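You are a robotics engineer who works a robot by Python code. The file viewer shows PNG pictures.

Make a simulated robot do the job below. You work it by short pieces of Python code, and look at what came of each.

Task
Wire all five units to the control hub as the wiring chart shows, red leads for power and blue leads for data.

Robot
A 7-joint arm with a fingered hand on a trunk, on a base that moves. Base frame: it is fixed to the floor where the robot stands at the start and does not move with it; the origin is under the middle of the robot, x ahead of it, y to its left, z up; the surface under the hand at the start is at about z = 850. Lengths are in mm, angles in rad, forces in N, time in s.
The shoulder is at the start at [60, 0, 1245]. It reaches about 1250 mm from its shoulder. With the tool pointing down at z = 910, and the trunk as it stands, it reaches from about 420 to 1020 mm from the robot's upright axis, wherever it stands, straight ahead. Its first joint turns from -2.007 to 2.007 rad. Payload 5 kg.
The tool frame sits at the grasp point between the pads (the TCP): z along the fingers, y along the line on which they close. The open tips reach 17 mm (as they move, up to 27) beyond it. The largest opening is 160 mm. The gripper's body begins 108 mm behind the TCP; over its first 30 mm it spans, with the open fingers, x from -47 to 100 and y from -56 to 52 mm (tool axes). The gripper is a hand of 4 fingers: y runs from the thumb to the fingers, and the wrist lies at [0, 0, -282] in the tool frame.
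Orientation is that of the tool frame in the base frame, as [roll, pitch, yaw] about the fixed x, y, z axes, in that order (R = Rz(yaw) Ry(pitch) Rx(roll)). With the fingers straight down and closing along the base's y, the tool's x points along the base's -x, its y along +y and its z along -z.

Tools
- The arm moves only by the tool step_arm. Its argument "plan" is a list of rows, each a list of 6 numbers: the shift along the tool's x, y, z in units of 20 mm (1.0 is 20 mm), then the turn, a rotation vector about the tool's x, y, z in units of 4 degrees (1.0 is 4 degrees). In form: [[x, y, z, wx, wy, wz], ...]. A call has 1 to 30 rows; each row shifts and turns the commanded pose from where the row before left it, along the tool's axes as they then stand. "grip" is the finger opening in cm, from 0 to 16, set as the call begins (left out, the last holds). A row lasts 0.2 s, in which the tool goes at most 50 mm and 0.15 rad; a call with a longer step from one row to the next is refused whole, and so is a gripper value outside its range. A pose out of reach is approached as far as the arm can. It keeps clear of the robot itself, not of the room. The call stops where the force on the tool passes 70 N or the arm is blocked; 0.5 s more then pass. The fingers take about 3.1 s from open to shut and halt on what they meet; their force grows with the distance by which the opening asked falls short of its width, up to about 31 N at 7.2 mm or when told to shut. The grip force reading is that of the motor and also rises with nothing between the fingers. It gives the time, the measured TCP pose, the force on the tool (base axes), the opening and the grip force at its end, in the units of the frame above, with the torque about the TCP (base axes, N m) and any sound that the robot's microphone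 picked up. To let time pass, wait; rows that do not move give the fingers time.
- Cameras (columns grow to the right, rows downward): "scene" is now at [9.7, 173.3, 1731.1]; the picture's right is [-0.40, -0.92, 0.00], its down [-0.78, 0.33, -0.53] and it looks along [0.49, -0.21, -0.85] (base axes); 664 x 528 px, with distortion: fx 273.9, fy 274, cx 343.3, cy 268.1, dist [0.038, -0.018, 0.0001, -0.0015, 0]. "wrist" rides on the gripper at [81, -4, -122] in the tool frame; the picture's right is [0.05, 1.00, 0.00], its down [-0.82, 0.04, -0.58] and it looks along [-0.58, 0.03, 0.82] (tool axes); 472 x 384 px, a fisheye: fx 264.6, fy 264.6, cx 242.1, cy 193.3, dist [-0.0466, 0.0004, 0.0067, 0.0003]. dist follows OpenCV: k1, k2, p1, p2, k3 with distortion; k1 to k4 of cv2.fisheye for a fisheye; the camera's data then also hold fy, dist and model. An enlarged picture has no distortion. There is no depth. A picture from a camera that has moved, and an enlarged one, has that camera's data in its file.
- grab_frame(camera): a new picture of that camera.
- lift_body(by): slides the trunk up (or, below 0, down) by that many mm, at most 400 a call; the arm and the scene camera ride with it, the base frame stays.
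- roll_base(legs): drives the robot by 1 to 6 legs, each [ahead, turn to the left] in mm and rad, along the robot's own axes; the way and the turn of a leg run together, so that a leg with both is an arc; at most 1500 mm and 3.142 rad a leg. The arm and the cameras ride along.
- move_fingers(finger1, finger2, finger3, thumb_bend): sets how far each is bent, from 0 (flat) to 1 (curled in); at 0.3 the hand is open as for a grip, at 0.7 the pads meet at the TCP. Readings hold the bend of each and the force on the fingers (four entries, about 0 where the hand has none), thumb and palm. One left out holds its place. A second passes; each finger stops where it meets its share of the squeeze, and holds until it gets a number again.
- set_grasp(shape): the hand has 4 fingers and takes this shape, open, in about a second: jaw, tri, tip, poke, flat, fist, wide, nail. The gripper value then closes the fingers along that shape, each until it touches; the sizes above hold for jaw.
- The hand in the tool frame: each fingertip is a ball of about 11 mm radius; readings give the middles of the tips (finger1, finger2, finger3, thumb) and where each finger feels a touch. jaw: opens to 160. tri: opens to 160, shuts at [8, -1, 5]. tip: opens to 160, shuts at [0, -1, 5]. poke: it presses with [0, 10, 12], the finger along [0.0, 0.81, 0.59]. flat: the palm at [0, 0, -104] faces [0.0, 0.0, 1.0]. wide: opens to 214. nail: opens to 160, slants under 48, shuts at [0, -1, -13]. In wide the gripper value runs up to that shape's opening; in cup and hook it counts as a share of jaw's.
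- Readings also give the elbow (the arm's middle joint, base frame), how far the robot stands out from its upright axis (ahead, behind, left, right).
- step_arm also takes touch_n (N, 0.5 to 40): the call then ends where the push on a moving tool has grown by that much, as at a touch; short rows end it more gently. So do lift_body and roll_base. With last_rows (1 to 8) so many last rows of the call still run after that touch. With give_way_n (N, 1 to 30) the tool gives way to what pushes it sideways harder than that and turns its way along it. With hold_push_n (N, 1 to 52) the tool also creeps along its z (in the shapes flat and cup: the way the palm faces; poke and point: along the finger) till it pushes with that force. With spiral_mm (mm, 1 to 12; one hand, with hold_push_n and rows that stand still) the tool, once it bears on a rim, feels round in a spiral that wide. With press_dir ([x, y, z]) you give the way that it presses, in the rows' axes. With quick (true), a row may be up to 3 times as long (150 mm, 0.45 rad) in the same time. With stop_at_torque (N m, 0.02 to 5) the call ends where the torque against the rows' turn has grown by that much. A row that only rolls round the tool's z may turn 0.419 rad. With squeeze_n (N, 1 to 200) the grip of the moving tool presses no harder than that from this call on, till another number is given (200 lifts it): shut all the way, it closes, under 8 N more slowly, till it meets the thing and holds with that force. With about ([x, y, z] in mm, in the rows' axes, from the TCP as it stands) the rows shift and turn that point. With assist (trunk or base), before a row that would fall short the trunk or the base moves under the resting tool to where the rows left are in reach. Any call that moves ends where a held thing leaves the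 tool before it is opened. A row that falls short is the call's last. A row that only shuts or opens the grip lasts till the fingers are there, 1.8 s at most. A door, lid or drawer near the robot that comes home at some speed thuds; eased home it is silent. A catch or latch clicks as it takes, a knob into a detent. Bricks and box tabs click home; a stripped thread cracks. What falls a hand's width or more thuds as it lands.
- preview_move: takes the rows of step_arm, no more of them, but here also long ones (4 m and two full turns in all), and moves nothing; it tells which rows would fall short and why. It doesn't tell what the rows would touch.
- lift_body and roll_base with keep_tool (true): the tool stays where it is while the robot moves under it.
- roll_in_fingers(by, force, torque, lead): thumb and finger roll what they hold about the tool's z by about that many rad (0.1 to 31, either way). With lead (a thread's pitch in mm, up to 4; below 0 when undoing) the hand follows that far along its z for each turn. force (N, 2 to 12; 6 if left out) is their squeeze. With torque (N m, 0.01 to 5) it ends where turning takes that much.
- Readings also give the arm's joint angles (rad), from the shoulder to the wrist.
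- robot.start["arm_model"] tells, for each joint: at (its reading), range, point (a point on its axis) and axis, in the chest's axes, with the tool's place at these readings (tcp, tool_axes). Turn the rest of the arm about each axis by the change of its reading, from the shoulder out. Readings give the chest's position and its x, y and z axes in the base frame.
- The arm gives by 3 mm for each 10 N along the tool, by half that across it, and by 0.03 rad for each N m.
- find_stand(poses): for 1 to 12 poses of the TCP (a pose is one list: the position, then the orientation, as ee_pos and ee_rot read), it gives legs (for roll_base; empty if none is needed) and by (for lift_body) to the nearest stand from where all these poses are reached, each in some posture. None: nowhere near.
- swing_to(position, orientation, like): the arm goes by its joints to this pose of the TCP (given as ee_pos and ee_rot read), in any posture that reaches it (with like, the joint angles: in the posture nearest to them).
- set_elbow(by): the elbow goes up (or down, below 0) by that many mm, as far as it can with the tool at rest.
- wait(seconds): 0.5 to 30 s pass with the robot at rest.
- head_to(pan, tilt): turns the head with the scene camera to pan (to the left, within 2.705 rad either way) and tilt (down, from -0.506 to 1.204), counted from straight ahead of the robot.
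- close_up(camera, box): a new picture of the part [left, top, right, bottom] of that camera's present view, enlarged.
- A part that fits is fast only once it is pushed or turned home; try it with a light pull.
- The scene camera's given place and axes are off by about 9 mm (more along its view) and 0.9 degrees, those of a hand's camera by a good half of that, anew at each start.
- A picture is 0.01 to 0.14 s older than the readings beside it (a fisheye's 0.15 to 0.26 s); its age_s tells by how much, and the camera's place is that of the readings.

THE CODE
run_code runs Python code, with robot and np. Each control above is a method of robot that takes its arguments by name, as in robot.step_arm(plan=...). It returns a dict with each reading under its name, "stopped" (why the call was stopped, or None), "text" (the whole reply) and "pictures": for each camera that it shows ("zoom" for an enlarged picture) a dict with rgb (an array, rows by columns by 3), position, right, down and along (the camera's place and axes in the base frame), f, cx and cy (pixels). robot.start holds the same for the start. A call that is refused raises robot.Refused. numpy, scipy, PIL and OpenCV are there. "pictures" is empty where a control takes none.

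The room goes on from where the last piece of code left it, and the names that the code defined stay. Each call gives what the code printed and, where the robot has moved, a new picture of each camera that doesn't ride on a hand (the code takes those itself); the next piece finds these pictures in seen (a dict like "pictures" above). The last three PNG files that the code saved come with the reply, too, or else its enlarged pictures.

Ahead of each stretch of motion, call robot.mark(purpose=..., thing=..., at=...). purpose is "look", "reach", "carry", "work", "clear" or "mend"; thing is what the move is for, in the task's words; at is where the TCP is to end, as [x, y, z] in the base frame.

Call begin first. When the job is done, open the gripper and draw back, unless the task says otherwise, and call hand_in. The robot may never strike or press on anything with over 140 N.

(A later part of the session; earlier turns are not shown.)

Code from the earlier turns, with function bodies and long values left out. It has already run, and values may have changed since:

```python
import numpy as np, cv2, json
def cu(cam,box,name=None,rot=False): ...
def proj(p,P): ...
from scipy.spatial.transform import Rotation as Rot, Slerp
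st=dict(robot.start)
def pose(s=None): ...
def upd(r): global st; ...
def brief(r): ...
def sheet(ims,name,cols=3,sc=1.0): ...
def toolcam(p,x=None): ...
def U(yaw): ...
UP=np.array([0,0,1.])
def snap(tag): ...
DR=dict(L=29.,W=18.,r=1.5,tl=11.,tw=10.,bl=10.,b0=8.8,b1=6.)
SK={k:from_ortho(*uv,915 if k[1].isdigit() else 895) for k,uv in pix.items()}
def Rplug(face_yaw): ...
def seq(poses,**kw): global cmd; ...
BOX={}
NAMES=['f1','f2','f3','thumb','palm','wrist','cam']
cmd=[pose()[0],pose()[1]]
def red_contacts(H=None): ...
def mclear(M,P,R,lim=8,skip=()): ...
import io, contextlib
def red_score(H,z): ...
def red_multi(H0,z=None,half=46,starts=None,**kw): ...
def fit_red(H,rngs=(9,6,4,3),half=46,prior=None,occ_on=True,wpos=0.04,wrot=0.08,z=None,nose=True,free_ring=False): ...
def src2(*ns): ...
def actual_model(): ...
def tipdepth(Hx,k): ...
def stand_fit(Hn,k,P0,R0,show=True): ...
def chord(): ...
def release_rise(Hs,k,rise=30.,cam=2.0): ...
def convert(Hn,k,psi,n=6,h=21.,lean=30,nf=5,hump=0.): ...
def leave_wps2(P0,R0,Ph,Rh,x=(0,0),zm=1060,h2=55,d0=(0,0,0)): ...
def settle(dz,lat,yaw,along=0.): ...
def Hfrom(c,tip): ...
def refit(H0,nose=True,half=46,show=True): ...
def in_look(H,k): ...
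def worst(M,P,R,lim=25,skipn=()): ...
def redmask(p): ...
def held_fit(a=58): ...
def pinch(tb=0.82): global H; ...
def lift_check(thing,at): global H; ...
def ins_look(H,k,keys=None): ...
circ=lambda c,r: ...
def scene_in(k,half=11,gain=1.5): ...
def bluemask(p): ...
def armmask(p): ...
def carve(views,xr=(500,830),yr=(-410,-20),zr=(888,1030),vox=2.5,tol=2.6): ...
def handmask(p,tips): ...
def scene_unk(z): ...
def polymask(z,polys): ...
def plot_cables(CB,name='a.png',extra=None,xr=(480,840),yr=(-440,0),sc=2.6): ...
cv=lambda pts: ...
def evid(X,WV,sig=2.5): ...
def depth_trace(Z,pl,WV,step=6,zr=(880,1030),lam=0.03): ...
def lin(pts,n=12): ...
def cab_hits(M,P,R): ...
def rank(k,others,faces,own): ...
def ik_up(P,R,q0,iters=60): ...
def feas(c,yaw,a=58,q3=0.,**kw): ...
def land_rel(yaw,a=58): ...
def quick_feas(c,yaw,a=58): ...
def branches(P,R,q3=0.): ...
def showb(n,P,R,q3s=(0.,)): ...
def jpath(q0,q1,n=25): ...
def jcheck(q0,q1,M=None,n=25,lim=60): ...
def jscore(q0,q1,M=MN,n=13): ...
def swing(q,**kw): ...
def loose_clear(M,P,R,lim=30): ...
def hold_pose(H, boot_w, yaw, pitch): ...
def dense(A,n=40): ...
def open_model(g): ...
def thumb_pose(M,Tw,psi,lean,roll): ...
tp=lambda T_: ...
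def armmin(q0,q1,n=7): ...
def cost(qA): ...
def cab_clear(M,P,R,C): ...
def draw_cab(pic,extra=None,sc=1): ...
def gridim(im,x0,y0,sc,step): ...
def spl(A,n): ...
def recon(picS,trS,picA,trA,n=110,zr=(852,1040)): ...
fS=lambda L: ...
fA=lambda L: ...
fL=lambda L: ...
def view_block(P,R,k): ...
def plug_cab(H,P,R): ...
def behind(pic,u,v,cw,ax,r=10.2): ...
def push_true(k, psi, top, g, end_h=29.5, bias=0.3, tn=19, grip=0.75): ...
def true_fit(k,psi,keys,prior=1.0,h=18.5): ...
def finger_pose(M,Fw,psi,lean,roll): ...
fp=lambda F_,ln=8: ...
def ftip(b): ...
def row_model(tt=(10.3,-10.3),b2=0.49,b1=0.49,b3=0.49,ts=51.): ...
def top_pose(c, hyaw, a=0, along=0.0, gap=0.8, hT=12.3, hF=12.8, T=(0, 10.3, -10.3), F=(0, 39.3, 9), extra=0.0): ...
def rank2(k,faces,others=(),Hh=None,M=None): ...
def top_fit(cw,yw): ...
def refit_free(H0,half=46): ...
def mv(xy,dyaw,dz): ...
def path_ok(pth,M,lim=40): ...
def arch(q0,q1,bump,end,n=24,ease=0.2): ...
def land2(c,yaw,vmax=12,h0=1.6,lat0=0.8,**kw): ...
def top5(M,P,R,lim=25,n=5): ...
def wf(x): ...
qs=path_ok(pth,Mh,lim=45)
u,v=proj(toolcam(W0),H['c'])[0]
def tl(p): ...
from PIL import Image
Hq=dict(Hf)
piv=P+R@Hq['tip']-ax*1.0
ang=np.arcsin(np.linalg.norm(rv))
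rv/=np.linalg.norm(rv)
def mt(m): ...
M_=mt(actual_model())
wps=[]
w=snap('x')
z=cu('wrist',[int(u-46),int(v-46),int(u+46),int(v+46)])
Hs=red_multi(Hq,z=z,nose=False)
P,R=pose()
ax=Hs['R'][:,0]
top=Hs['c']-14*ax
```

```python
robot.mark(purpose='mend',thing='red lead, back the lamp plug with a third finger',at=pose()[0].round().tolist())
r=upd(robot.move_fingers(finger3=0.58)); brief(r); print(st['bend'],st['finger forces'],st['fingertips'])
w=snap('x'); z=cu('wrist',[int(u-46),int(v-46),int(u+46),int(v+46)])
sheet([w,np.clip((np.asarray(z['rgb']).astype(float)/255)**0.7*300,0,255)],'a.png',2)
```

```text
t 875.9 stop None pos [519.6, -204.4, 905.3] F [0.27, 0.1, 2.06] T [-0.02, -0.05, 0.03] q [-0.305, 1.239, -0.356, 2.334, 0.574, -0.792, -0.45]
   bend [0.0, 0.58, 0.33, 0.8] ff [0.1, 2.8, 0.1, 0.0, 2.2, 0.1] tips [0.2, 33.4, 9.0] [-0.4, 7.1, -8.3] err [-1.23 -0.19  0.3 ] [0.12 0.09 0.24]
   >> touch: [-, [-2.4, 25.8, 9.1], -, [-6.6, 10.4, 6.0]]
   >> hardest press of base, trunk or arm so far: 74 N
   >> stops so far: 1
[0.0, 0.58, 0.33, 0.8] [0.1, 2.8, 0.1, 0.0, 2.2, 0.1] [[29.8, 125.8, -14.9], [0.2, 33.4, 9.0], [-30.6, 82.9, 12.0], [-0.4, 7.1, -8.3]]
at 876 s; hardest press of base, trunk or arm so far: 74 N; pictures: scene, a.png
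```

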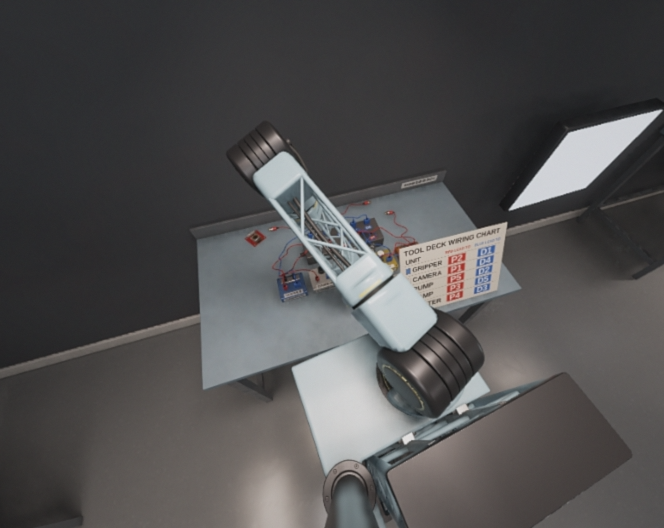

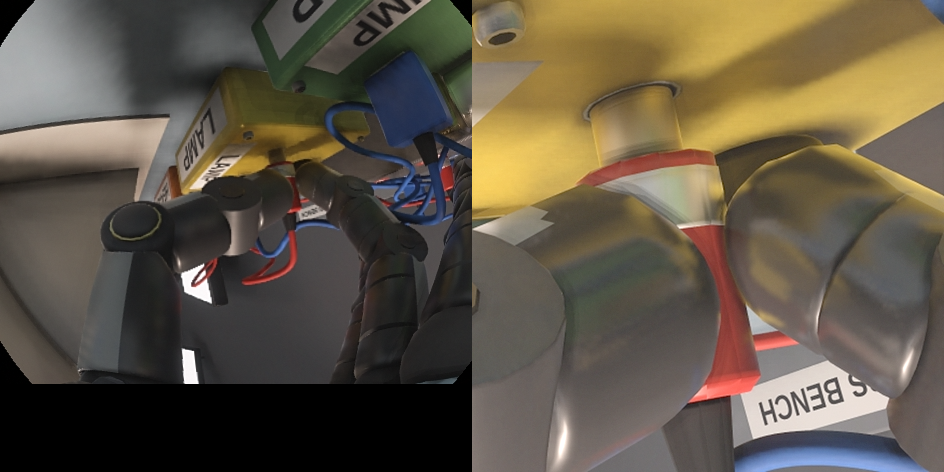

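```python
r=upd(robot.move_fingers(finger3=0.60)); brief(r); print(st['bend'],st['finger forces'],st['fingertips'])
w=snap('x'); z=cu('wrist',[int(u-46),int(v-46),int(u+46),int(v+46)])
sheet([w,np.clip((np.asarray(z['rgb']).astype(float)/255)**0.7*300,0,255)],'a.png',2)
```

```text
t 876.8 stop None pos [519.6, -204.4, 905.3] F [0.73, 0.17, 1.69] T [-0.01, -0.04, 0.01] q [-0.305, 1.239, -0.356, 2.334, 0.574, -0.792, -0.45]
   bend [0.0, 0.58, 0.44, 0.8] ff [0.1, 2.9, 0.1, 0.0, 2.1, 0.0] tips [0.2, 33.4, 9.0] [-0.4, 7.1, -8.3] err [-1.23 -0.19  0.3 ] [0.12 0.09 0.24]
   >> touch: [-, [-2.5, 26.2, 9.0], -, [-7.3, 10.8, 6.4]]
   >> hardest press of base, trunk or arm so far: 74 N
   >> stops so far: 1
[0.0, 0.58, 0.44, 0.8] [0.1, 2.9, 0.1, 0.0, 2.1, 0.0] [[29.8, 125.8, -14.9], [0.2, 33.4, 9.0], [-29.8, 60.6, 15.3], [-0.4, 7.1, -8.3]]
at 877 s; hardest press of base, trunk or arm so far: 74 N; pictures: scene, a.png
```

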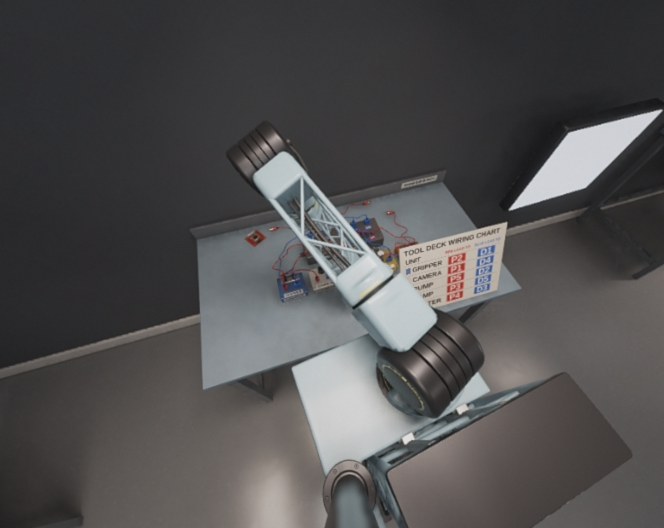

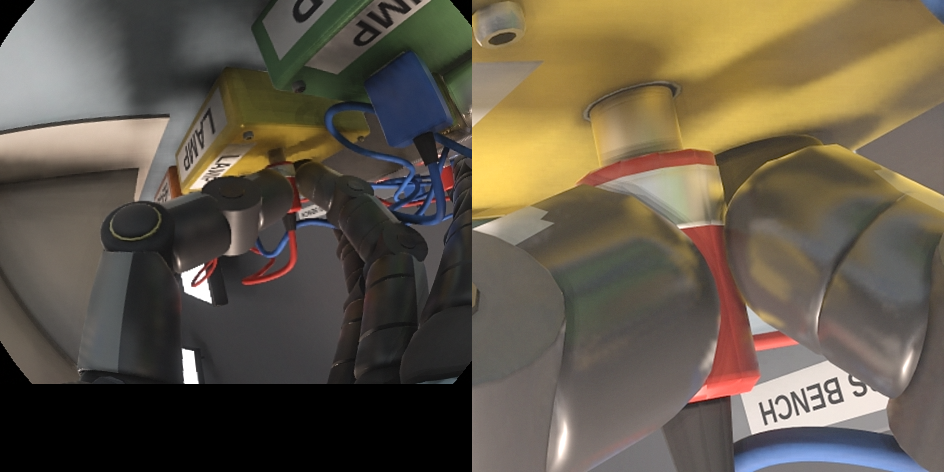

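```python
r=upd(robot.wait(seconds=1.5)); brief(r); print(st['bend'],st['finger forces'],st['fingertips'])
w=snap('x'); z=cu('wrist',[int(u-46),int(v-46),int(u+46),int(v+46)])
sheet([w,np.clip((np.asarray(z['rgb']).astype(float)/255)**0.7*300,0,255)],'a.png',2)
```

```text
t 878.3 stop None pos [519.6, -204.4, 905.3] F [0.56, 0.25, 1.84] T [0.03, -0.06, 0.03] q [-0.305, 1.239, -0.356, 2.334, 0.574, -0.792, -0.45]
   bend [0.0, 0.58, 0.45, 0.8] ff [0.0, 2.9, 0.0, 0.1, 2.2, 0.1] tips [0.2, 33.4, 9.0] [-0.4, 7.1, -8.3] err [-1.23 -0.19  0.3 ] [0.12 0.09 0.24]
   >> touch: [-, [-2.8, 26.6, 9.3], -, [-7.5, 10.4, 5.3]]
   >> hardest press of base, trunk or arm so far: 74 N
   >> stops so far: 1
[0.0, 0.58, 0.45, 0.8] [0.0, 2.9, 0.0, 0.1, 2.2, 0.1] [[29.8, 125.8, -14.9], [0.2, 33.4, 9.0], [-29.5, 58.4, 15.1], [-0.4, 7.1, -8.3]]
at 878 s; hardest press of base, trunk or arm so far: 74 N; pictures: scene, a.png
```

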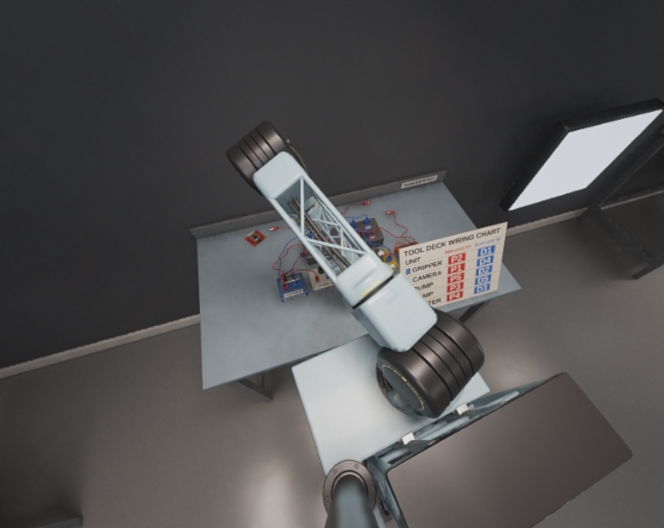

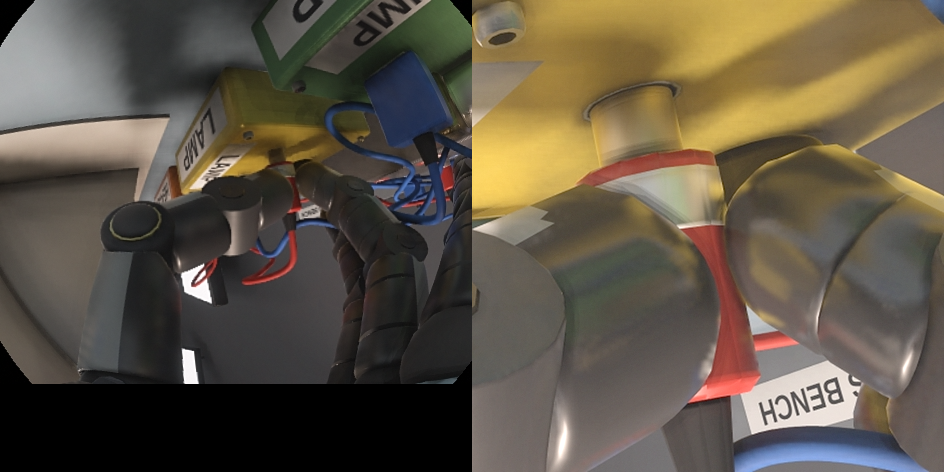

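```python
r=upd(robot.move_fingers(finger3=0.61)); print(r['text']); 
w=snap('x'); z=cu('wrist',[int(u-46),int(v-46),int(u+46),int(v+46)])
sheet([w,np.clip((np.asarray(z['rgb']).astype(float)/255)**0.7*300,0,255)],'a.png',2)
```

```text
time_s: 879.2
ee_pos: [519.6, -204.4, 905.3]
ee_rot: [2.792, 0.721, 1.637]
force: [0.5, -0.8, 1.4]
mean force: [0.7, 0.55, 1.83]
ft_torque: [-0.02, -0.06, 0.03]
opening: 107.7
grasp_force: 2.6
shape: fingers
bend: [0.0, 0.58, 0.52, 0.8]
finger forces: [0.0, 2.7, 0.0, 0.1, 2.2, 0.1]
fingertips: [[29.8, 125.8, -14.9], [0.2, 33.4, 9.0], [-29.9, 43.6, 13.4], [-0.4, 7.1, -8.3]]
touch: [-, [-3.3, 25.8, 9.2], -, [-7.3, 10.9, 5.9]]
joint angles: [-0.305, 1.239, -0.356, 2.334, 0.574, -0.792, -0.45]
elbow: [528.4, 131.9, 1521.4]
trunk travel left (down, up): [-750.0, 240.0]
robot x, y, heading: [3.1, 0.3, -0.002]
stands out: [643.0, 310.0, 350.0, 350.0]
chest position: [-0.5, 1.1, 1395.7]
chest axes: [[1.0, 0.0, -0.0001], [0.0, 1.0, -0.0001], [0.0001, 0.0001, 1.0]]
head pan, tilt: [-0.407, 1.011]
hardest press of base, trunk or arm so far: 74 N
stops so far: 1
at 879 s; hardest press of base, trunk or arm so far: 74 N; pictures: scene, a.png
```

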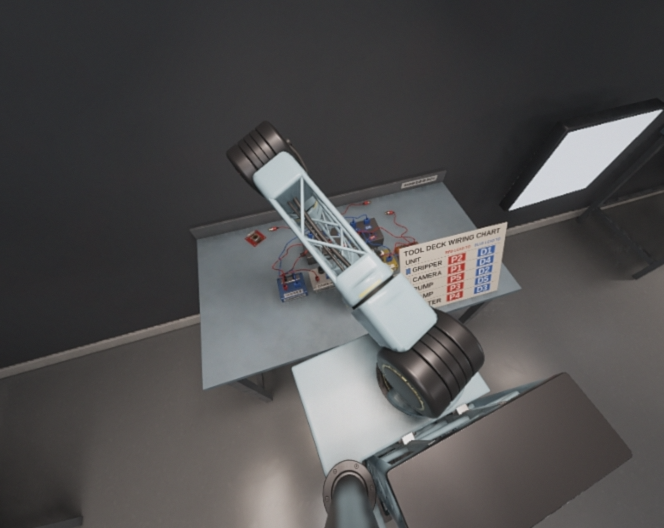

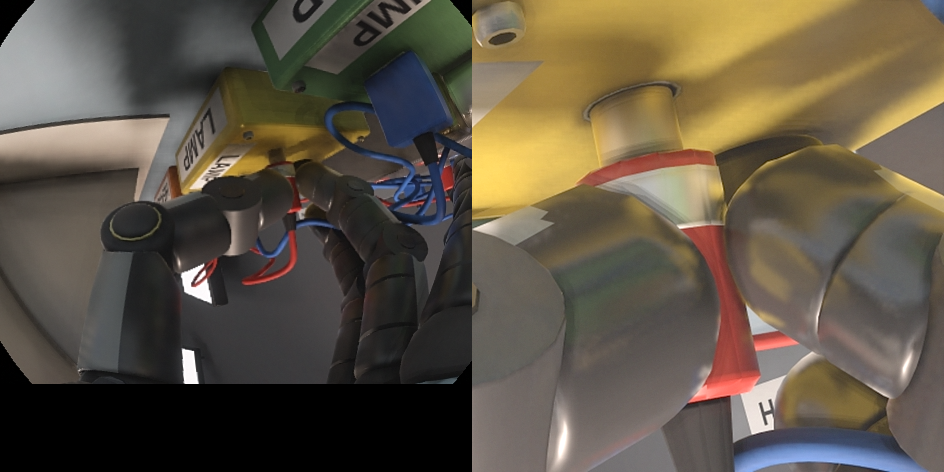

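```python
r=upd(robot.move_fingers(finger3=0.74)); brief(r); print(st['bend'],st['finger forces'],st['fingertips'])
w=snap('x'); z=cu('wrist',[int(u-46),int(v-36),int(u+46),int(v+56)])
sheet([w,np.clip((np.asarray(z['rgb']).astype(float)/255)**0.7*300,0,255)],'a.png',2)
```

```text
t 880.2 stop None pos [518.4, -204.3, 905.5] F [-0.58, 1.02, 2.38] T [0.06, 0.02, 0.05] q [-0.307, 1.237, -0.354, 2.335, 0.574, -0.791, -0.452]
   bend [0.0, 0.59, 0.66, 0.78] ff [0.1, 2.1, 1.3, 0.1, 9.7, 0.0] tips [0.0, 31.8, 9.5] [-0.9, 5.2, -6.9] err [-2.43 -0.09  0.5 ] [0.22 0.23 0.41]
   >> touch: [-, [-3.0, 23.7, 9.9], [-21.3, 16.7, 6.2], [-7.8, 9.2, 4.1]]
   >> hardest press of base, trunk or arm so far: 74 N
   >> stops so far: 1
[0.0, 0.59, 0.66, 0.78] [0.1, 2.1, 1.3, 0.1, 9.7, 0.0] [[29.8, 125.8, -14.9], [0.0, 31.8, 9.5], [-30.7, 18.6, 8.3], [-0.9, 5.2, -6.9]]
at 880 s; hardest press of base, trunk or arm so far: 74 N; pictures: scene, a.png
```

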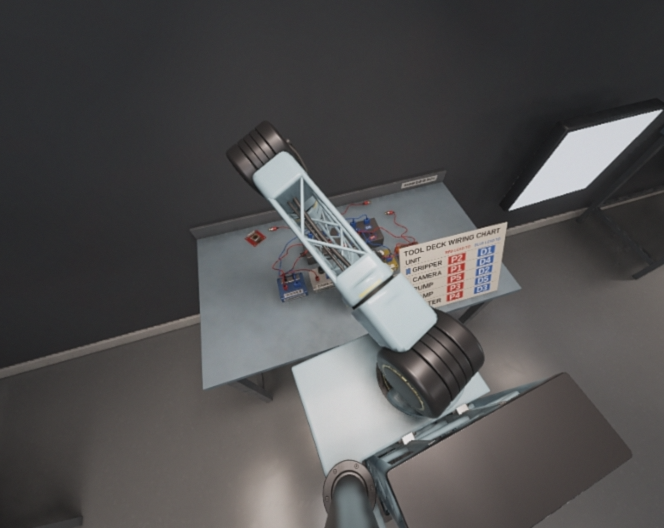

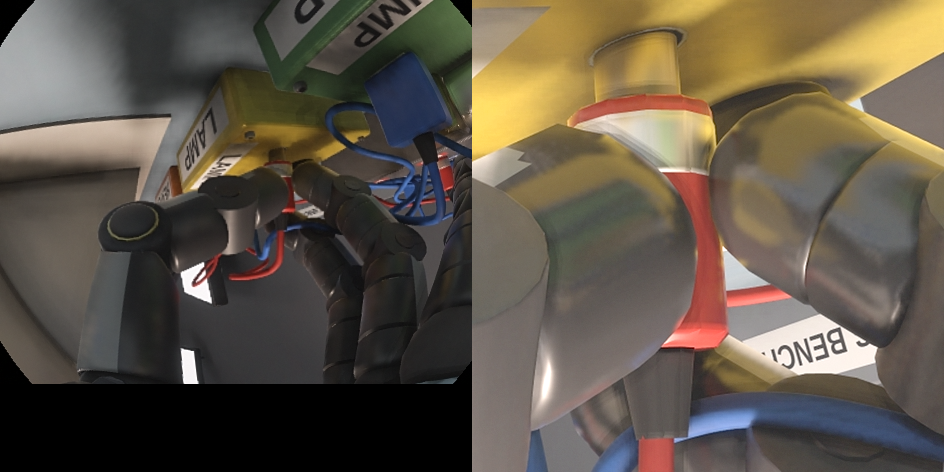

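```python
def multi_lean(k,z,lxs=(-12,-6,0,6),lys=(-12,-5,2,9),deps=(2.0,4.0),face=90,n=4):
    P,R=pose(); res=[]
    for lx in lxs:
      for ly in lys:
        for dep in deps:
            Rl=Rot.from_rotvec(np.radians(lx)*U(90)-np.radians(ly)*U(0)).as_matrix()@Rplug(face)
            cw=SK[k]+Rl[:,0]*dep-Rl[:,0]*(DR['L']/2+DR['tl'])
            with contextlib.redirect_stdout(io.StringIO()):
                try: Hf=fit_red(dict(c=R.T@(cw-P),R=R.T@Rl),rngs=(12,7,4,3),z=z,nose=False)
                except Exception as e: continue
            res.append((Hf['inl']-red_score(Hf,z)/12,lx,ly,dep,Hf))
    res.sort(key=lambda r:-r[0])
    for r_ in res[:n]:
        Hf=r_[4]; ax=R@Hf['R'][:,0]; print(round(r_[0]),r_[1:4],'c',Hf['c'].round(1),'tip-SK',(P+R@Hf['tip']-SK[k]).round(1),'lean',np.degrees(-ax[:2]).round(1))
    return res[0][4]
Hs=multi_lean('Lp',z); P,R=pose()
q=toolcam(z); im=Hs['im'].copy()
cv2.polylines(im,[np.round(proj(q,(np.array([SK['Lp'],SK['Lp']+55*UP])-P)@R)).astype(np.int32)],False,(0,255,255),1)
ring=np.array([SK['Lp']+5.6*U(a) for a in range(0,361,10)]); cv2.polylines(im,[np.round(proj(q,(ring-P)@R)).astype(np.int32)],False,(0,255,255),1)
Image.fromarray(np.hstack([cv2.resize(np.asarray(z['rgb']),None,fx=1.5,fy=1.5),cv2.resize(im,None,fx=1.5,fy=1.5)])).save('a.png')
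t=np.array(st['fingertips']); ax=Hs['R'][:,0]
for i in (1,2,3):
    for nm,pt_ in (('tip',t[i]),('touch',st['touch'][i])):
        d=np.array(pt_)-Hs['c']; a_=d@ax; pr=d-a_*ax; print(i,nm,'along',a_.round(1),'dist',np.linalg.norm(pr).round(1),'dir world',(R@pr/np.linalg.norm(pr)).round(2))
```

```text
59 (-6, -12, 4.0) c [-6.3 16.   9.5] tip-SK [-0.1 -0.5 -4.2] lean [-8.4 -6.8]
59 (-12, 2, 4.0) c [-6.3 16.1  9.5] tip-SK [-0.1 -0.5 -4.2] lean [-8.5 -6.8]
58 (-12, -12, 4.0) c [-6.3 16.   9.4] tip-SK [-0.2 -0.5 -4.2] lean [-8.4 -6.8]
58 (-12, -5, 4.0) c [-6.3 16.   9.4] tip-SK [-0.1 -0.5 -4.2] lean [-8.4 -6.8]
1 tip along 3.4 dist 16.7 dir world [0.82 0.53 0.19]
1 touch along 2.1 dist 8.1 dir world [0.83 0.52 0.19]
2 tip along -18.7 dist 15.8 dir world [ 0.38 -0.92 -0.06]
2 touch along -13.2 dist 7.8 dir world [ 0.27 -0.96 -0.08]
3 tip along -6.3 dist 19.4 dir world [-0.81  0.59 -0.05]
3 touch along -4.2 dist 7.8 dir world [-0.99  0.08 -0.14]
at 880 s; hardest press of base, trunk or arm so far: 74 N; pictures: a.png
```

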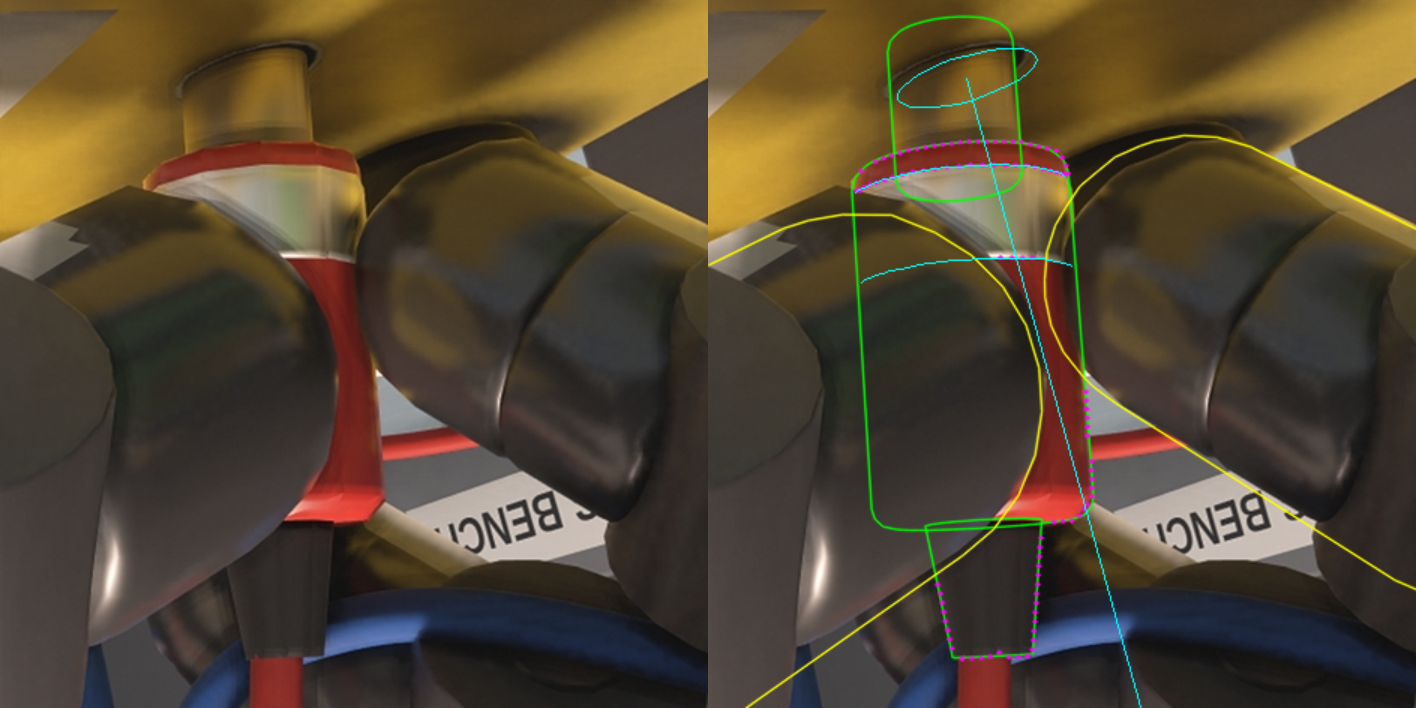

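```python
P,R=pose(); ax=R@Hs['R'][:,0]; piv=P+R@Hs['tip']-ax*2.0
rv=np.cross(ax,-UP); rv/=np.linalg.norm(rv); dh=np.array([ax[0],ax[1],0]); dh/=np.linalg.norm(dh); print(rv,dh)
wps=[]
for s_,dz in ((0.3,0.1),(0.6,0.4),(0.85,0.9),(1.0,1.6),(1.0,2.4)):
    dR=Rot.from_rotvec(rv*np.radians(4)*s_).as_matrix(); wps.append((piv+dR@(cmd[0]-piv)+dh*3.2*s_-UP*dz,dR@cmd[1]))
print(mclear(mt(actual_model()),*wps[-1],lim=15))
robot.mark(purpose='work',thing='red lead, plug into the lamp power socket',at=wps[-1][0].round().tolist())
r=seq(wps,touch_n=4.5)
print(st['bend'],st['finger forces'],st['fingertips'])
w=snap('x'); z=cu('wrist',[int(u-46),int(v-36),int(u+46),int(v+56)])
Hs=multi_lean('Lp',z,lxs=(-8,-3,3),lys=(-8,-2,4),deps=(3,5))
sheet([w,Hs['im'],np.clip((np.asarray(z['rgb']).astype(float)/255)**0.7*300,0,255)],'a.png',3)
```

```text
[-0.63  0.77  0.  ] [0.77 0.63 0.  ]
{'f1/hub': 14.6, 'f1/motor': 2.4, 'f2/unitL': 2.4, 'thumb/unitL': 7.4, 'f2/bulb': 9.3, 'f1/bootUd': 8.4}
t 882.1 stop stopped in row 5: the force on the tool changed by as much as was asked; the commanded pose now lies on the row's line, as far along as the tool got pos [520.4, -201.9, 905.3] F [-0.6, 1.1, 1.6] T [0.03, 0.02, 0.02] q [-0.368, 1.248, -0.382, 2.313, 0.654, -0.712, -0.52]
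   bend [0.0, 0.6, 0.67, 0.77] ff [0.1, 3.5, 1.6, 0.0, 12.2, 0.0] tips [0.1, 29.7, 8.6] [0.0, 4.4, -5.6] err [0. 0. 0.] [0.25 0.05 0.29]
   >> touch: [-, [-3.3, 21.8, 10.9], [-21.8, 16.1, 5.7], [-6.4, 7.8, 4.3]]
   >> joints allow a turn about the tool's z of: [5.061, -2.967]
   >> hardest press of base, trunk or arm so far: 74 N
   >> stops so far: 1
   >> stopped in row 5: the force on the tool changed by as much as was asked; the commanded pose now lies on the row's line, as far along as the tool got
[0.0, 0.6, 0.67, 0.77] [0.1, 3.5, 1.6, 0.0, 12.2, 0.0] [[29.8, 125.8, -14.9], [0.1, 29.7, 8.6], [-30.5, 16.2, 7.6], [0.0, 4.4, -5.6]]
50 (-8, -8, 5) c [-7.  14.7 10.5] tip-SK [ 0.4 -2.3 -5.9] lean [-6.9 -0.5]
50 (-3, -8, 5) c [-7.  14.7 10.5] tip-SK [ 0.4 -2.3 -5.9] lean [-6.9 -0.6]
49 (-8, -2, 5) c [-7.  14.7 10.4] tip-SK [ 0.4 -2.3 -5.9] lean [-6.9 -0.5]
37 (-8, -2, 3) c [-6.8 14.6 10.1] tip-SK [-0.1 -1.6 -5.8] lean [-6.2 -1.4]
at 882 s; hardest press of base, trunk or arm so far: 74 N; pictures: scene, a.png
```

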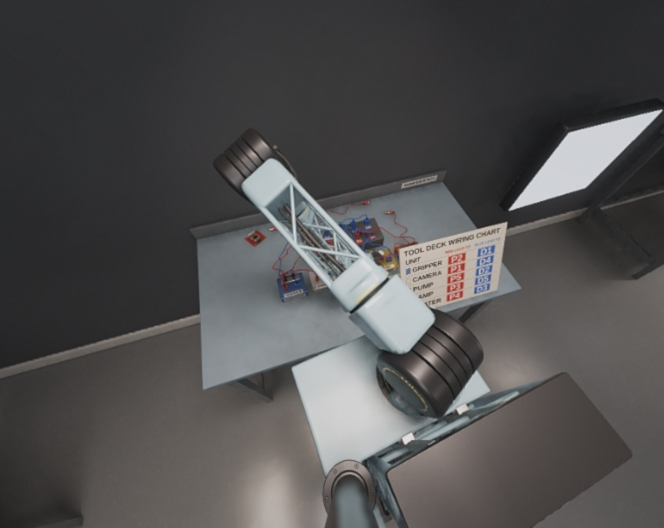

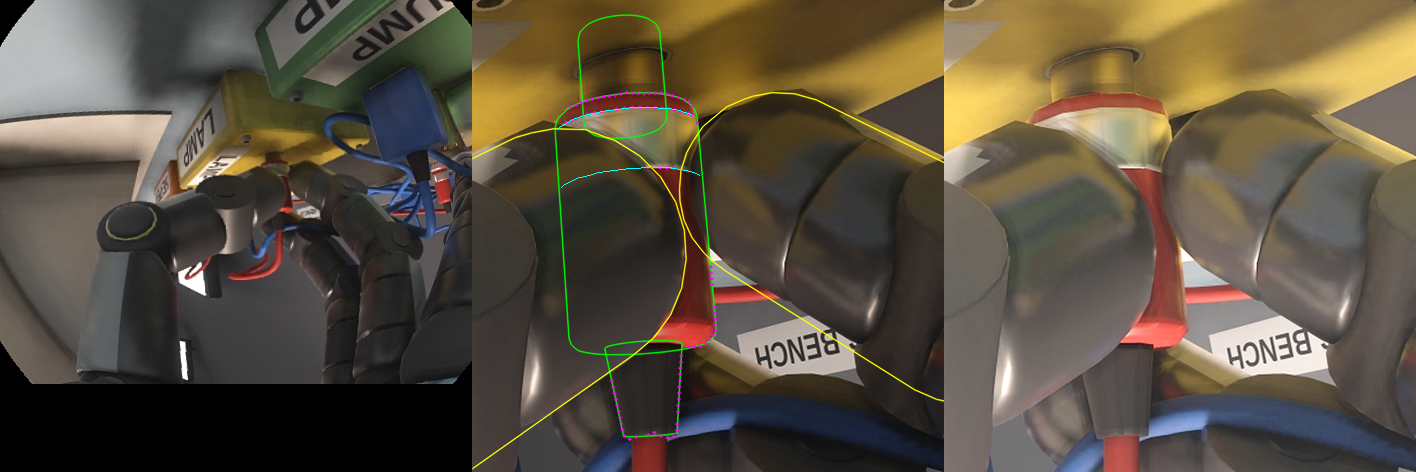

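```python
p0,Rc=cmd
r=seq([(p0+np.array([0.9,0,-0.7]),Rc),(p0+np.array([1.7,0,-1.5]),Rc),(p0+np.array([2.0,0,-2.3]),Rc)],touch_n=3.5)
print(st['bend'],st['finger forces'],st['fingertips'])
w=snap('x'); z=cu('wrist',[int(u-46),int(v-36),int(u+46),int(v+56)])
Hs=multi_lean('Lp',z,lxs=(-8,-3,3),lys=(-8,-2,4),deps=(4,6))
sheet([w,Hs['im'],np.clip((np.asarray(z['rgb']).astype(float)/255)**0.7*300,0,255)],'a.png',3)
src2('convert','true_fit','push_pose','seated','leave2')
```

```text
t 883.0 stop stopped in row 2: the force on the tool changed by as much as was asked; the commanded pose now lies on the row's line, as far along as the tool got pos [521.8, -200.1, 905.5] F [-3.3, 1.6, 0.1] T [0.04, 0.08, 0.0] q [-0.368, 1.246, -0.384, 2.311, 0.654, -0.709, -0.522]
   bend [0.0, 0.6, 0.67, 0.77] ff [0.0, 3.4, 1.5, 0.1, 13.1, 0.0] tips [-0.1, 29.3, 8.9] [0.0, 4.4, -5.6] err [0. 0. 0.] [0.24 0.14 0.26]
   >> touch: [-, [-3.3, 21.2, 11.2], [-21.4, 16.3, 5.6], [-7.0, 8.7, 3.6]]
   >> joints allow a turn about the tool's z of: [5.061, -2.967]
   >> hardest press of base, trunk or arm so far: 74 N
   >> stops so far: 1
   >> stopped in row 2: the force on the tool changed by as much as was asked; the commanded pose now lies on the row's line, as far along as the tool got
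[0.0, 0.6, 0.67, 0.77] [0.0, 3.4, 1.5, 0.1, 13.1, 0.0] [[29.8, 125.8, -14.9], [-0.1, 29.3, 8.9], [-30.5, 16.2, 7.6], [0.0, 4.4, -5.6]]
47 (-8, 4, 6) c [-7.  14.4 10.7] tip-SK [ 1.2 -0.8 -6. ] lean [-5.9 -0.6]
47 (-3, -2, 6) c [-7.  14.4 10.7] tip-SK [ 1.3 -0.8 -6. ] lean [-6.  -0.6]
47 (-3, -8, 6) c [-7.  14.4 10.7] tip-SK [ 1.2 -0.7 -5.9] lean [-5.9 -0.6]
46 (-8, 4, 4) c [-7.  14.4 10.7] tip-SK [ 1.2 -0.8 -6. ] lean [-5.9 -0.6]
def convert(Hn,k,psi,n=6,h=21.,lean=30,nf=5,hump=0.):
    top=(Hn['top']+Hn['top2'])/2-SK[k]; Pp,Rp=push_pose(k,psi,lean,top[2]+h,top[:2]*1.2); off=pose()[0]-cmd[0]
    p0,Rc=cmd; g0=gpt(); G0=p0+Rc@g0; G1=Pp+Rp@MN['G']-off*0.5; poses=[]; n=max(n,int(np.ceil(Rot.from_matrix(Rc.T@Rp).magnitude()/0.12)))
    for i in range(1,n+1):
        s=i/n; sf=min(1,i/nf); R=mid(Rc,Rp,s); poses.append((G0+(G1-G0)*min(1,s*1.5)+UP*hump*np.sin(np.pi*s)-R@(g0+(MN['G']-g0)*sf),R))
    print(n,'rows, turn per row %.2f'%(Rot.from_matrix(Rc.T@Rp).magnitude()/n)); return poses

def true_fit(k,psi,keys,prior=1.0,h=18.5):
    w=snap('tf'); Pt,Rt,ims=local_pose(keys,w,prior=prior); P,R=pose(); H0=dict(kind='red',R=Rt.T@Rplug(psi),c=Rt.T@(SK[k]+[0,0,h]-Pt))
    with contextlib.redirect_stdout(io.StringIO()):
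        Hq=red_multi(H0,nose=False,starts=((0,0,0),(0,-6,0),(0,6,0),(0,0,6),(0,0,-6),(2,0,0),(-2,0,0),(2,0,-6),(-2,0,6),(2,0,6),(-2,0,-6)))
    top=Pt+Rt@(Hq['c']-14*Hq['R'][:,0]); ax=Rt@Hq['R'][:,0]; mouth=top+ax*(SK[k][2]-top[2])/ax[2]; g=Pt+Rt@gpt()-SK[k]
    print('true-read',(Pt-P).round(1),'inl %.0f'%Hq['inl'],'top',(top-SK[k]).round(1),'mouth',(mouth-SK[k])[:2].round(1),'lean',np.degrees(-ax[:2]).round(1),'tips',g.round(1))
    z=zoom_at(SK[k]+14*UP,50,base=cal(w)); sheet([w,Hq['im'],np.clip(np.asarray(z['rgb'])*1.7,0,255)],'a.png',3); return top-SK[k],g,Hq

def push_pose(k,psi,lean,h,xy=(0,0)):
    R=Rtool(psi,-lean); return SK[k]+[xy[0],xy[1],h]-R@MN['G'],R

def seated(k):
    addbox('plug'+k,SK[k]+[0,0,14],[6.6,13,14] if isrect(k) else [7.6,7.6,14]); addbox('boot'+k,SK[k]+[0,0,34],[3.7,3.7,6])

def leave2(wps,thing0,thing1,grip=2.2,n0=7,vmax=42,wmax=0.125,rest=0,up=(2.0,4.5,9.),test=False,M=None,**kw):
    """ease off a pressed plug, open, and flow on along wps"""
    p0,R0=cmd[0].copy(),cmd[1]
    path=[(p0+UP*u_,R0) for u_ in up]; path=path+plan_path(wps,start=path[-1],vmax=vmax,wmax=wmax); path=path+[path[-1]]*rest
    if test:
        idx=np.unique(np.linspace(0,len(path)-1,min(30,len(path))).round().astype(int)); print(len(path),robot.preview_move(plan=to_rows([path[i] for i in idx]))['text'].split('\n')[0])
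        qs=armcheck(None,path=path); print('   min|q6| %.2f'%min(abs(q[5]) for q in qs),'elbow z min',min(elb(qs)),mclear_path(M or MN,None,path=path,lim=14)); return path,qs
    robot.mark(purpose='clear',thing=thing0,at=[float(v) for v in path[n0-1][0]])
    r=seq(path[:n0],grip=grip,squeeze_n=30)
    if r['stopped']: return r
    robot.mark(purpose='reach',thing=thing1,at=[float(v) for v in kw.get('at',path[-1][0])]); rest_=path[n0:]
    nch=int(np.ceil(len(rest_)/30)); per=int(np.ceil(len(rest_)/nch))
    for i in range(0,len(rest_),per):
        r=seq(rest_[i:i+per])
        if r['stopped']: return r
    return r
at 883 s; hardest press of base, trunk or arm so far: 74 N; pictures: scene, a.png
```

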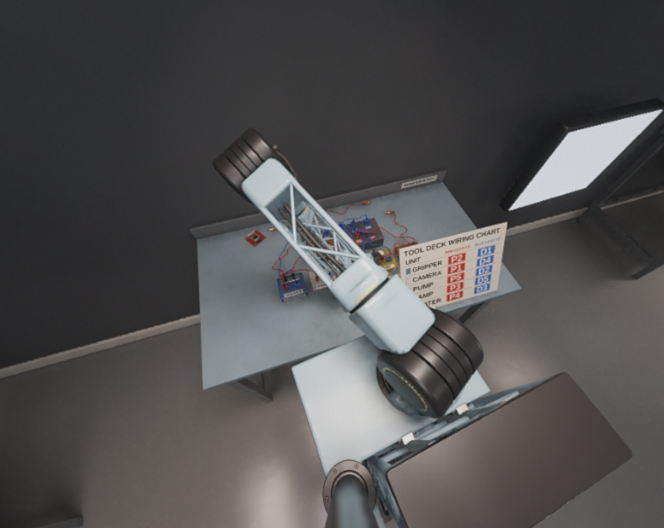

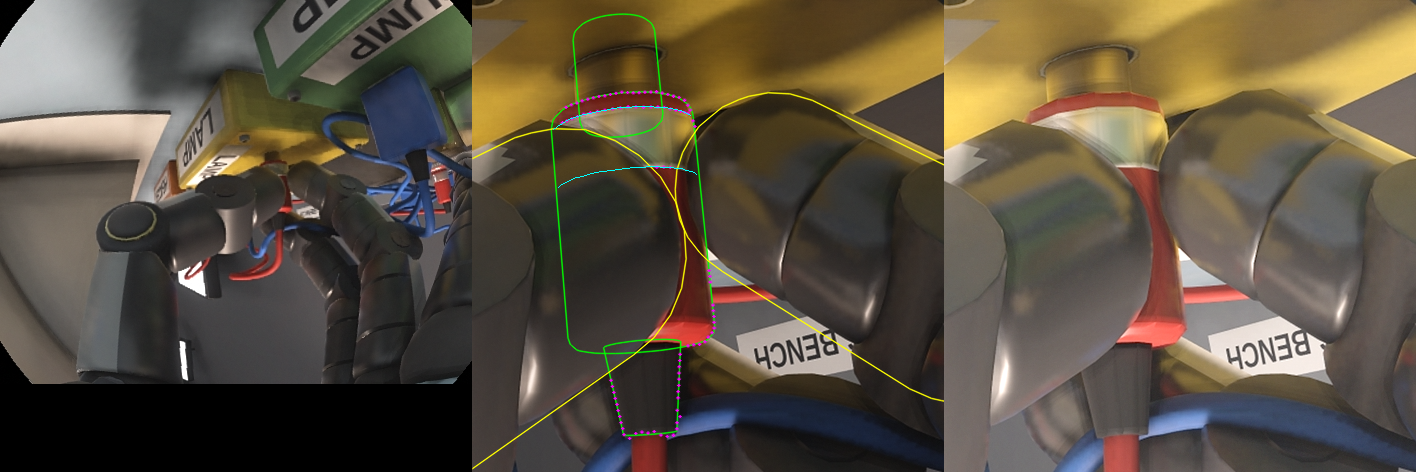

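```python
p0,Rc=cmd
r=seq([(p0+np.array([-0.5,0,-0.9]),Rc),(p0+np.array([-0.6,0,-1.8]),Rc),(p0+np.array([-0.6,0,-2.7]),Rc)],touch_n=5.5)
print(st['bend'],st['finger forces'],st['fingertips'])
w=snap('x'); z=cu('wrist',[int(u-46),int(v-36),int(u+46),int(v+56)])
Hs=multi_lean('Lp',z,lxs=(-8,-3,3),lys=(-8,-2,4),deps=(4,6))
sheet([w,Hs['im'],np.clip((np.asarray(z['rgb']).astype(float)/255)**0.7*300,0,255)],'a.png',3)
```

```text
t 884.4 stop stopped in row 3: the force on the tool changed by as much as was asked; the commanded pose now lies on the row's line, as far along as the tool got pos [521.5, -200.3, 905.3] F [-1.0, 3.3, -0.5] T [0.07, 0.08, 0.03] q [-0.368, 1.248, -0.384, 2.313, 0.653, -0.712, -0.52]
   bend [0.0, 0.6, 0.67, 0.77] ff [0.1, 4.0, 1.6, 0.0, 11.4, 0.0] tips [0.0, 29.9, 9.7] [0.0, 4.4, -5.6] err [0. 0. 0.] [0.25 0.05 0.34]
   >> touch: [-, [-3.0, 21.6, 11.2], [-20.5, 16.1, 6.4], [-6.5, 8.6, 4.2]]
   >> joints allow a turn about the tool's z of: [5.061, -2.967]
   >> hardest press of base, trunk or arm so far: 74 N
   >> stops so far: 1
   >> stopped in row 3: the force on the tool changed by as much as was asked; the commanded pose now lies on the row's line, as far along as the tool got
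[0.0, 0.6, 0.67, 0.77] [0.1, 4.0, 1.6, 0.0, 11.4, 0.0] [[29.8, 125.8, -14.9], [0.0, 29.9, 9.7], [-30.5, 16.2, 7.6], [0.0, 4.4, -5.6]]
52 (-3, -2, 6) c [-6.8 14.5 10.3] tip-SK [ 1.1 -0.5 -5.9] lean [-6.4 -0.7]
52 (-8, -2, 6) c [-6.9 14.5 10.3] tip-SK [ 1.1 -0.5 -5.9] lean [-6.4 -0.7]
51 (-3, -8, 6) c [-6.9 14.5 10.4] tip-SK [ 1.1 -0.5 -5.9] lean [-6.5 -0.8]
51 (-8, 4, 4) c [-6.9 14.5 10.4] tip-SK [ 1.1 -0.5 -5.9] lean [-6.5 -0.8]
at 884 s; hardest press of base, trunk or arm so far: 74 N; pictures: scene, a.png
```

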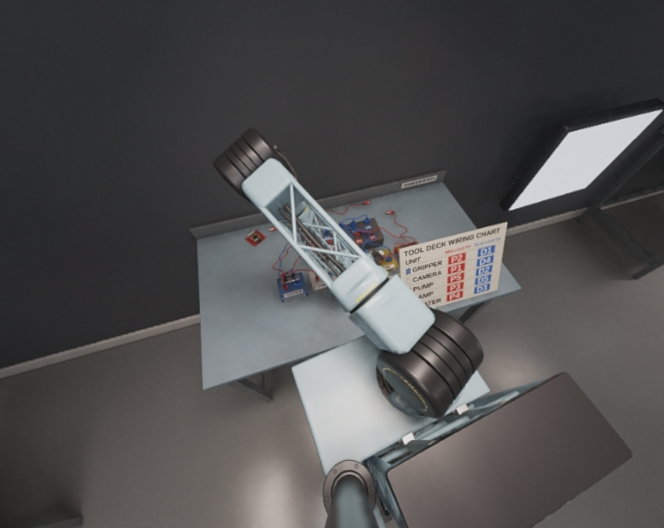

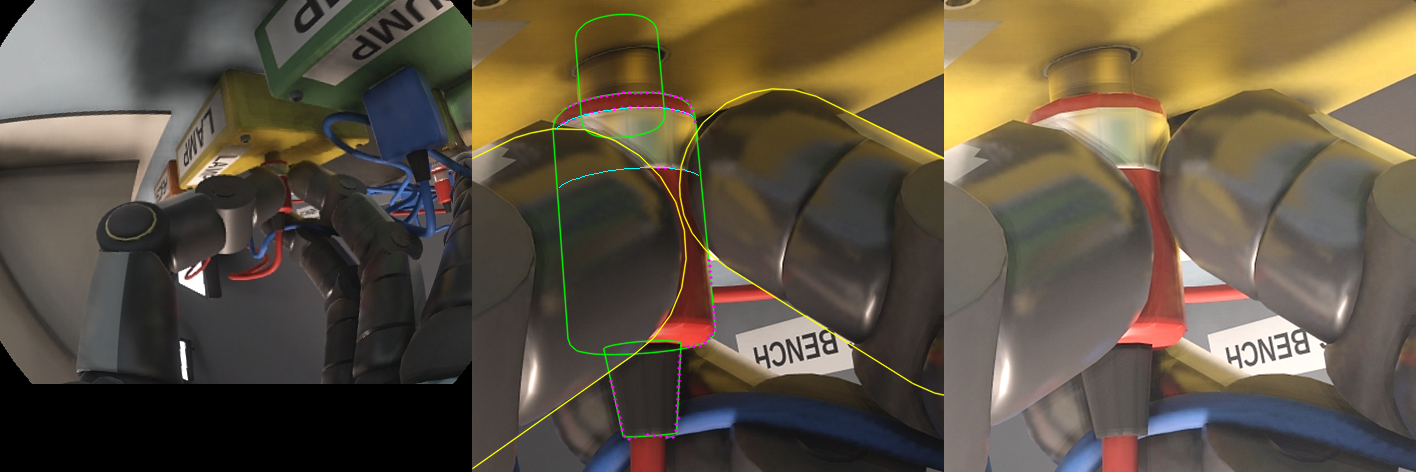

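```python
P0,R0=pose(); Hrel=dict(Hs)
robot.mark(purpose='clear',thing='red lead, plug standing in the lamp power socket',at=(P0+30*UP).round().tolist())
r=upd(robot.move_fingers(finger2=0.51,finger3=0.0)); brief(r); print(st['fingertips'])
w=snap('x'); z=cu('wrist',[int(u-46),int(v-36),int(u+46),int(v+56)])
Hs=multi_lean('Lp',z,lxs=(-8,-3,3),lys=(-8,-2,4),deps=(4,6))
sheet([w,Hs['im'],np.clip((np.asarray(z['rgb']).astype(float)/255)**0.7*300,0,255)],'a.png',3)
```

```text
t 885.6 stop None pos [521.1, -201.5, 907.2] F [-0.81, 0.4, 0.07] T [0.0, -0.03, 0.05] q [-0.368, 1.25, -0.384, 2.311, 0.654, -0.714, -0.52]
   bend [0.0, 0.52, 0.42, 0.77] ff [0.0, 0.0, 0.0, 0.0, 0.3, 0.1] tips [-0.1, 46.1, 8.9] [-0.6, 3.0, -5.7] err [-0.4 -1.2  1.9] [ 0.08 -0.01  0.38]
   >> touch: [-, -, -, [-6.6, 10.0, 1.6]]
   >> hardest press of base, trunk or arm so far: 74 N
   >> stops so far: 1
[[29.8, 125.8, -14.9], [-0.1, 46.1, 8.9], [-29.7, 65.2, 10.6], [-0.6, 3.0, -5.7]]
68 (3, -8, 6) c [-7.5 15.2 10.9] tip-SK [-0.1 -0.4 -3.8] lean [-2.4 -5. ]
68 (-8, 4, 6) c [-7.5 15.2 10.9] tip-SK [-0.1 -0.5 -3.8] lean [-2.5 -4.9]
68 (-8, -8, 6) c [-7.5 15.2 10.8] tip-SK [-0.1 -0.4 -3.8] lean [-2.4 -5. ]
68 (-3, -8, 4) c [-7.5 15.2 10.9] tip-SK [-0.1 -0.4 -3.8] lean [-2.5 -5. ]
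at 886 s; hardest press of base, trunk or arm so far: 74 N; pictures: scene, a.png
```

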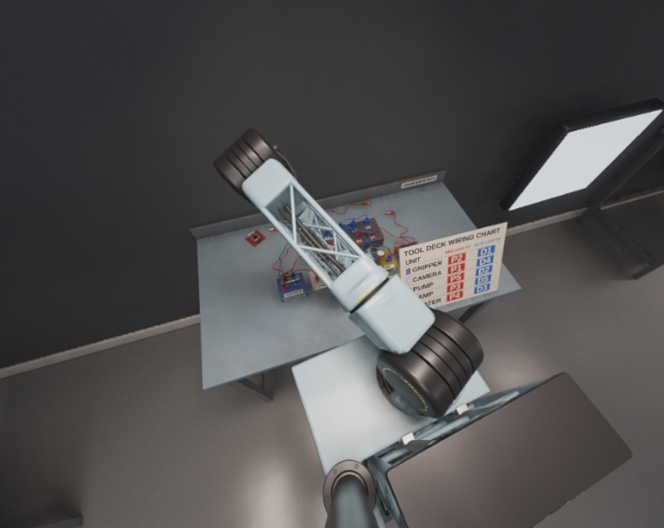

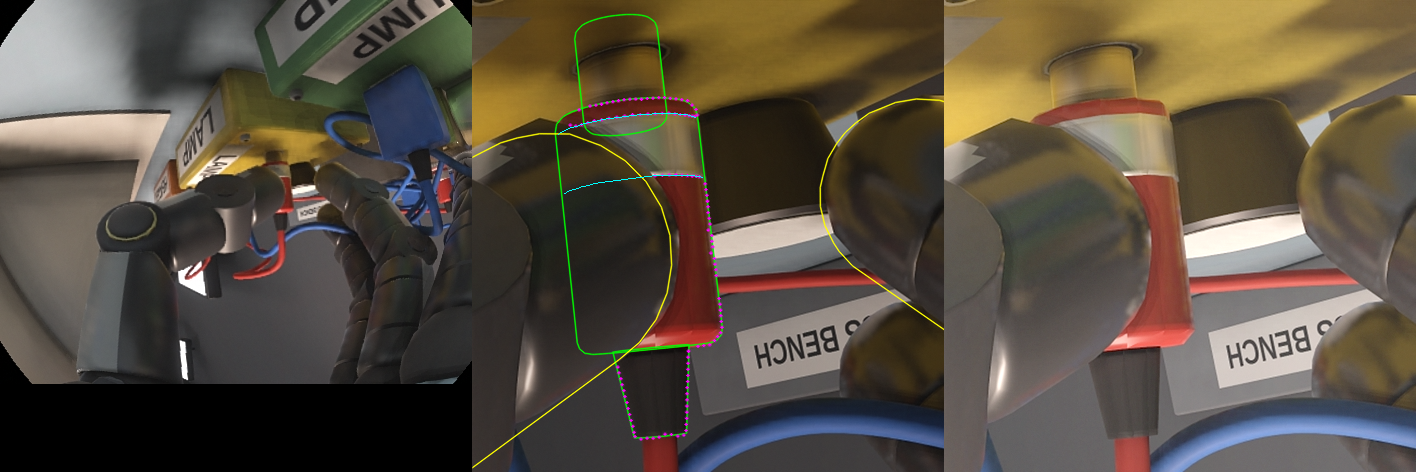

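```python
P0,R0=pose(); Hrel=dict(Hs); e=np.array([-0.8,0.6,0]); p1,Rc=P0.copy(),cmd[1]; cmd[0]=cmd[0].copy()
pth=[(p1+2.0*e+UP*1.0,Rc),(p1+4.0*e+UP*8,Rc),(p1+4.5*e+UP*19,Rc),(p1+3.5*e+UP*30,Rc),(p1+3.5*e+UP*30,Rc)]
print(cmd[0],p1); print(mclear(mt(actual_model()),*pth[-1],lim=40))
r=seq(pth)
Hn=stand_fit(Hrel,'Lp',P0,R0); print(st['bend'])
```

```text
[ 521.5 -200.3  905.3] [ 521.1 -201.5  907.2]
{'f1/hub': 39.5, 'f1/motor': 31.7, 'f2/unitL': 39.4, 'thumb/unitL': 39.8, 'f2/bulb': 32.1, 'f1/bootUd': 36.6}
t 887.1 stop None pos [518.3, -198.9, 938.1] F [0.2, 0.1, -0.2] T [0.0, -0.03, 0.02] q [-0.38, 1.182, -0.405, 2.363, 0.641, -0.702, -0.531]
   bend [0.0, 0.51, 0.03, 0.77] ff [0.0, 0.0, 0.1, 0.1, 0.0, 0.0] tips [-0.3, 47.5, 5.5] [-0.6, 3.0, -5.7] err [-0.   0.5  0.9] [ 0.08 -0.01  0.38]
   >> joints allow a turn about the tool's z of: [5.236, -3.142]
   >> hardest press of base, trunk or arm so far: 74 N
   >> stops so far: 1
score -1 mouth [-5.2  9.8] top [-10.5  11.5  41.1] top if on socket [-4.7  1.6 38.2] tips mid [ 1.8 15.2 56.6] lean [-7.3  2.2]
[0.0, 0.51, 0.03, 0.77]
at 887 s; hardest press of base, trunk or arm so far: 74 N; pictures: scene, a.png
```

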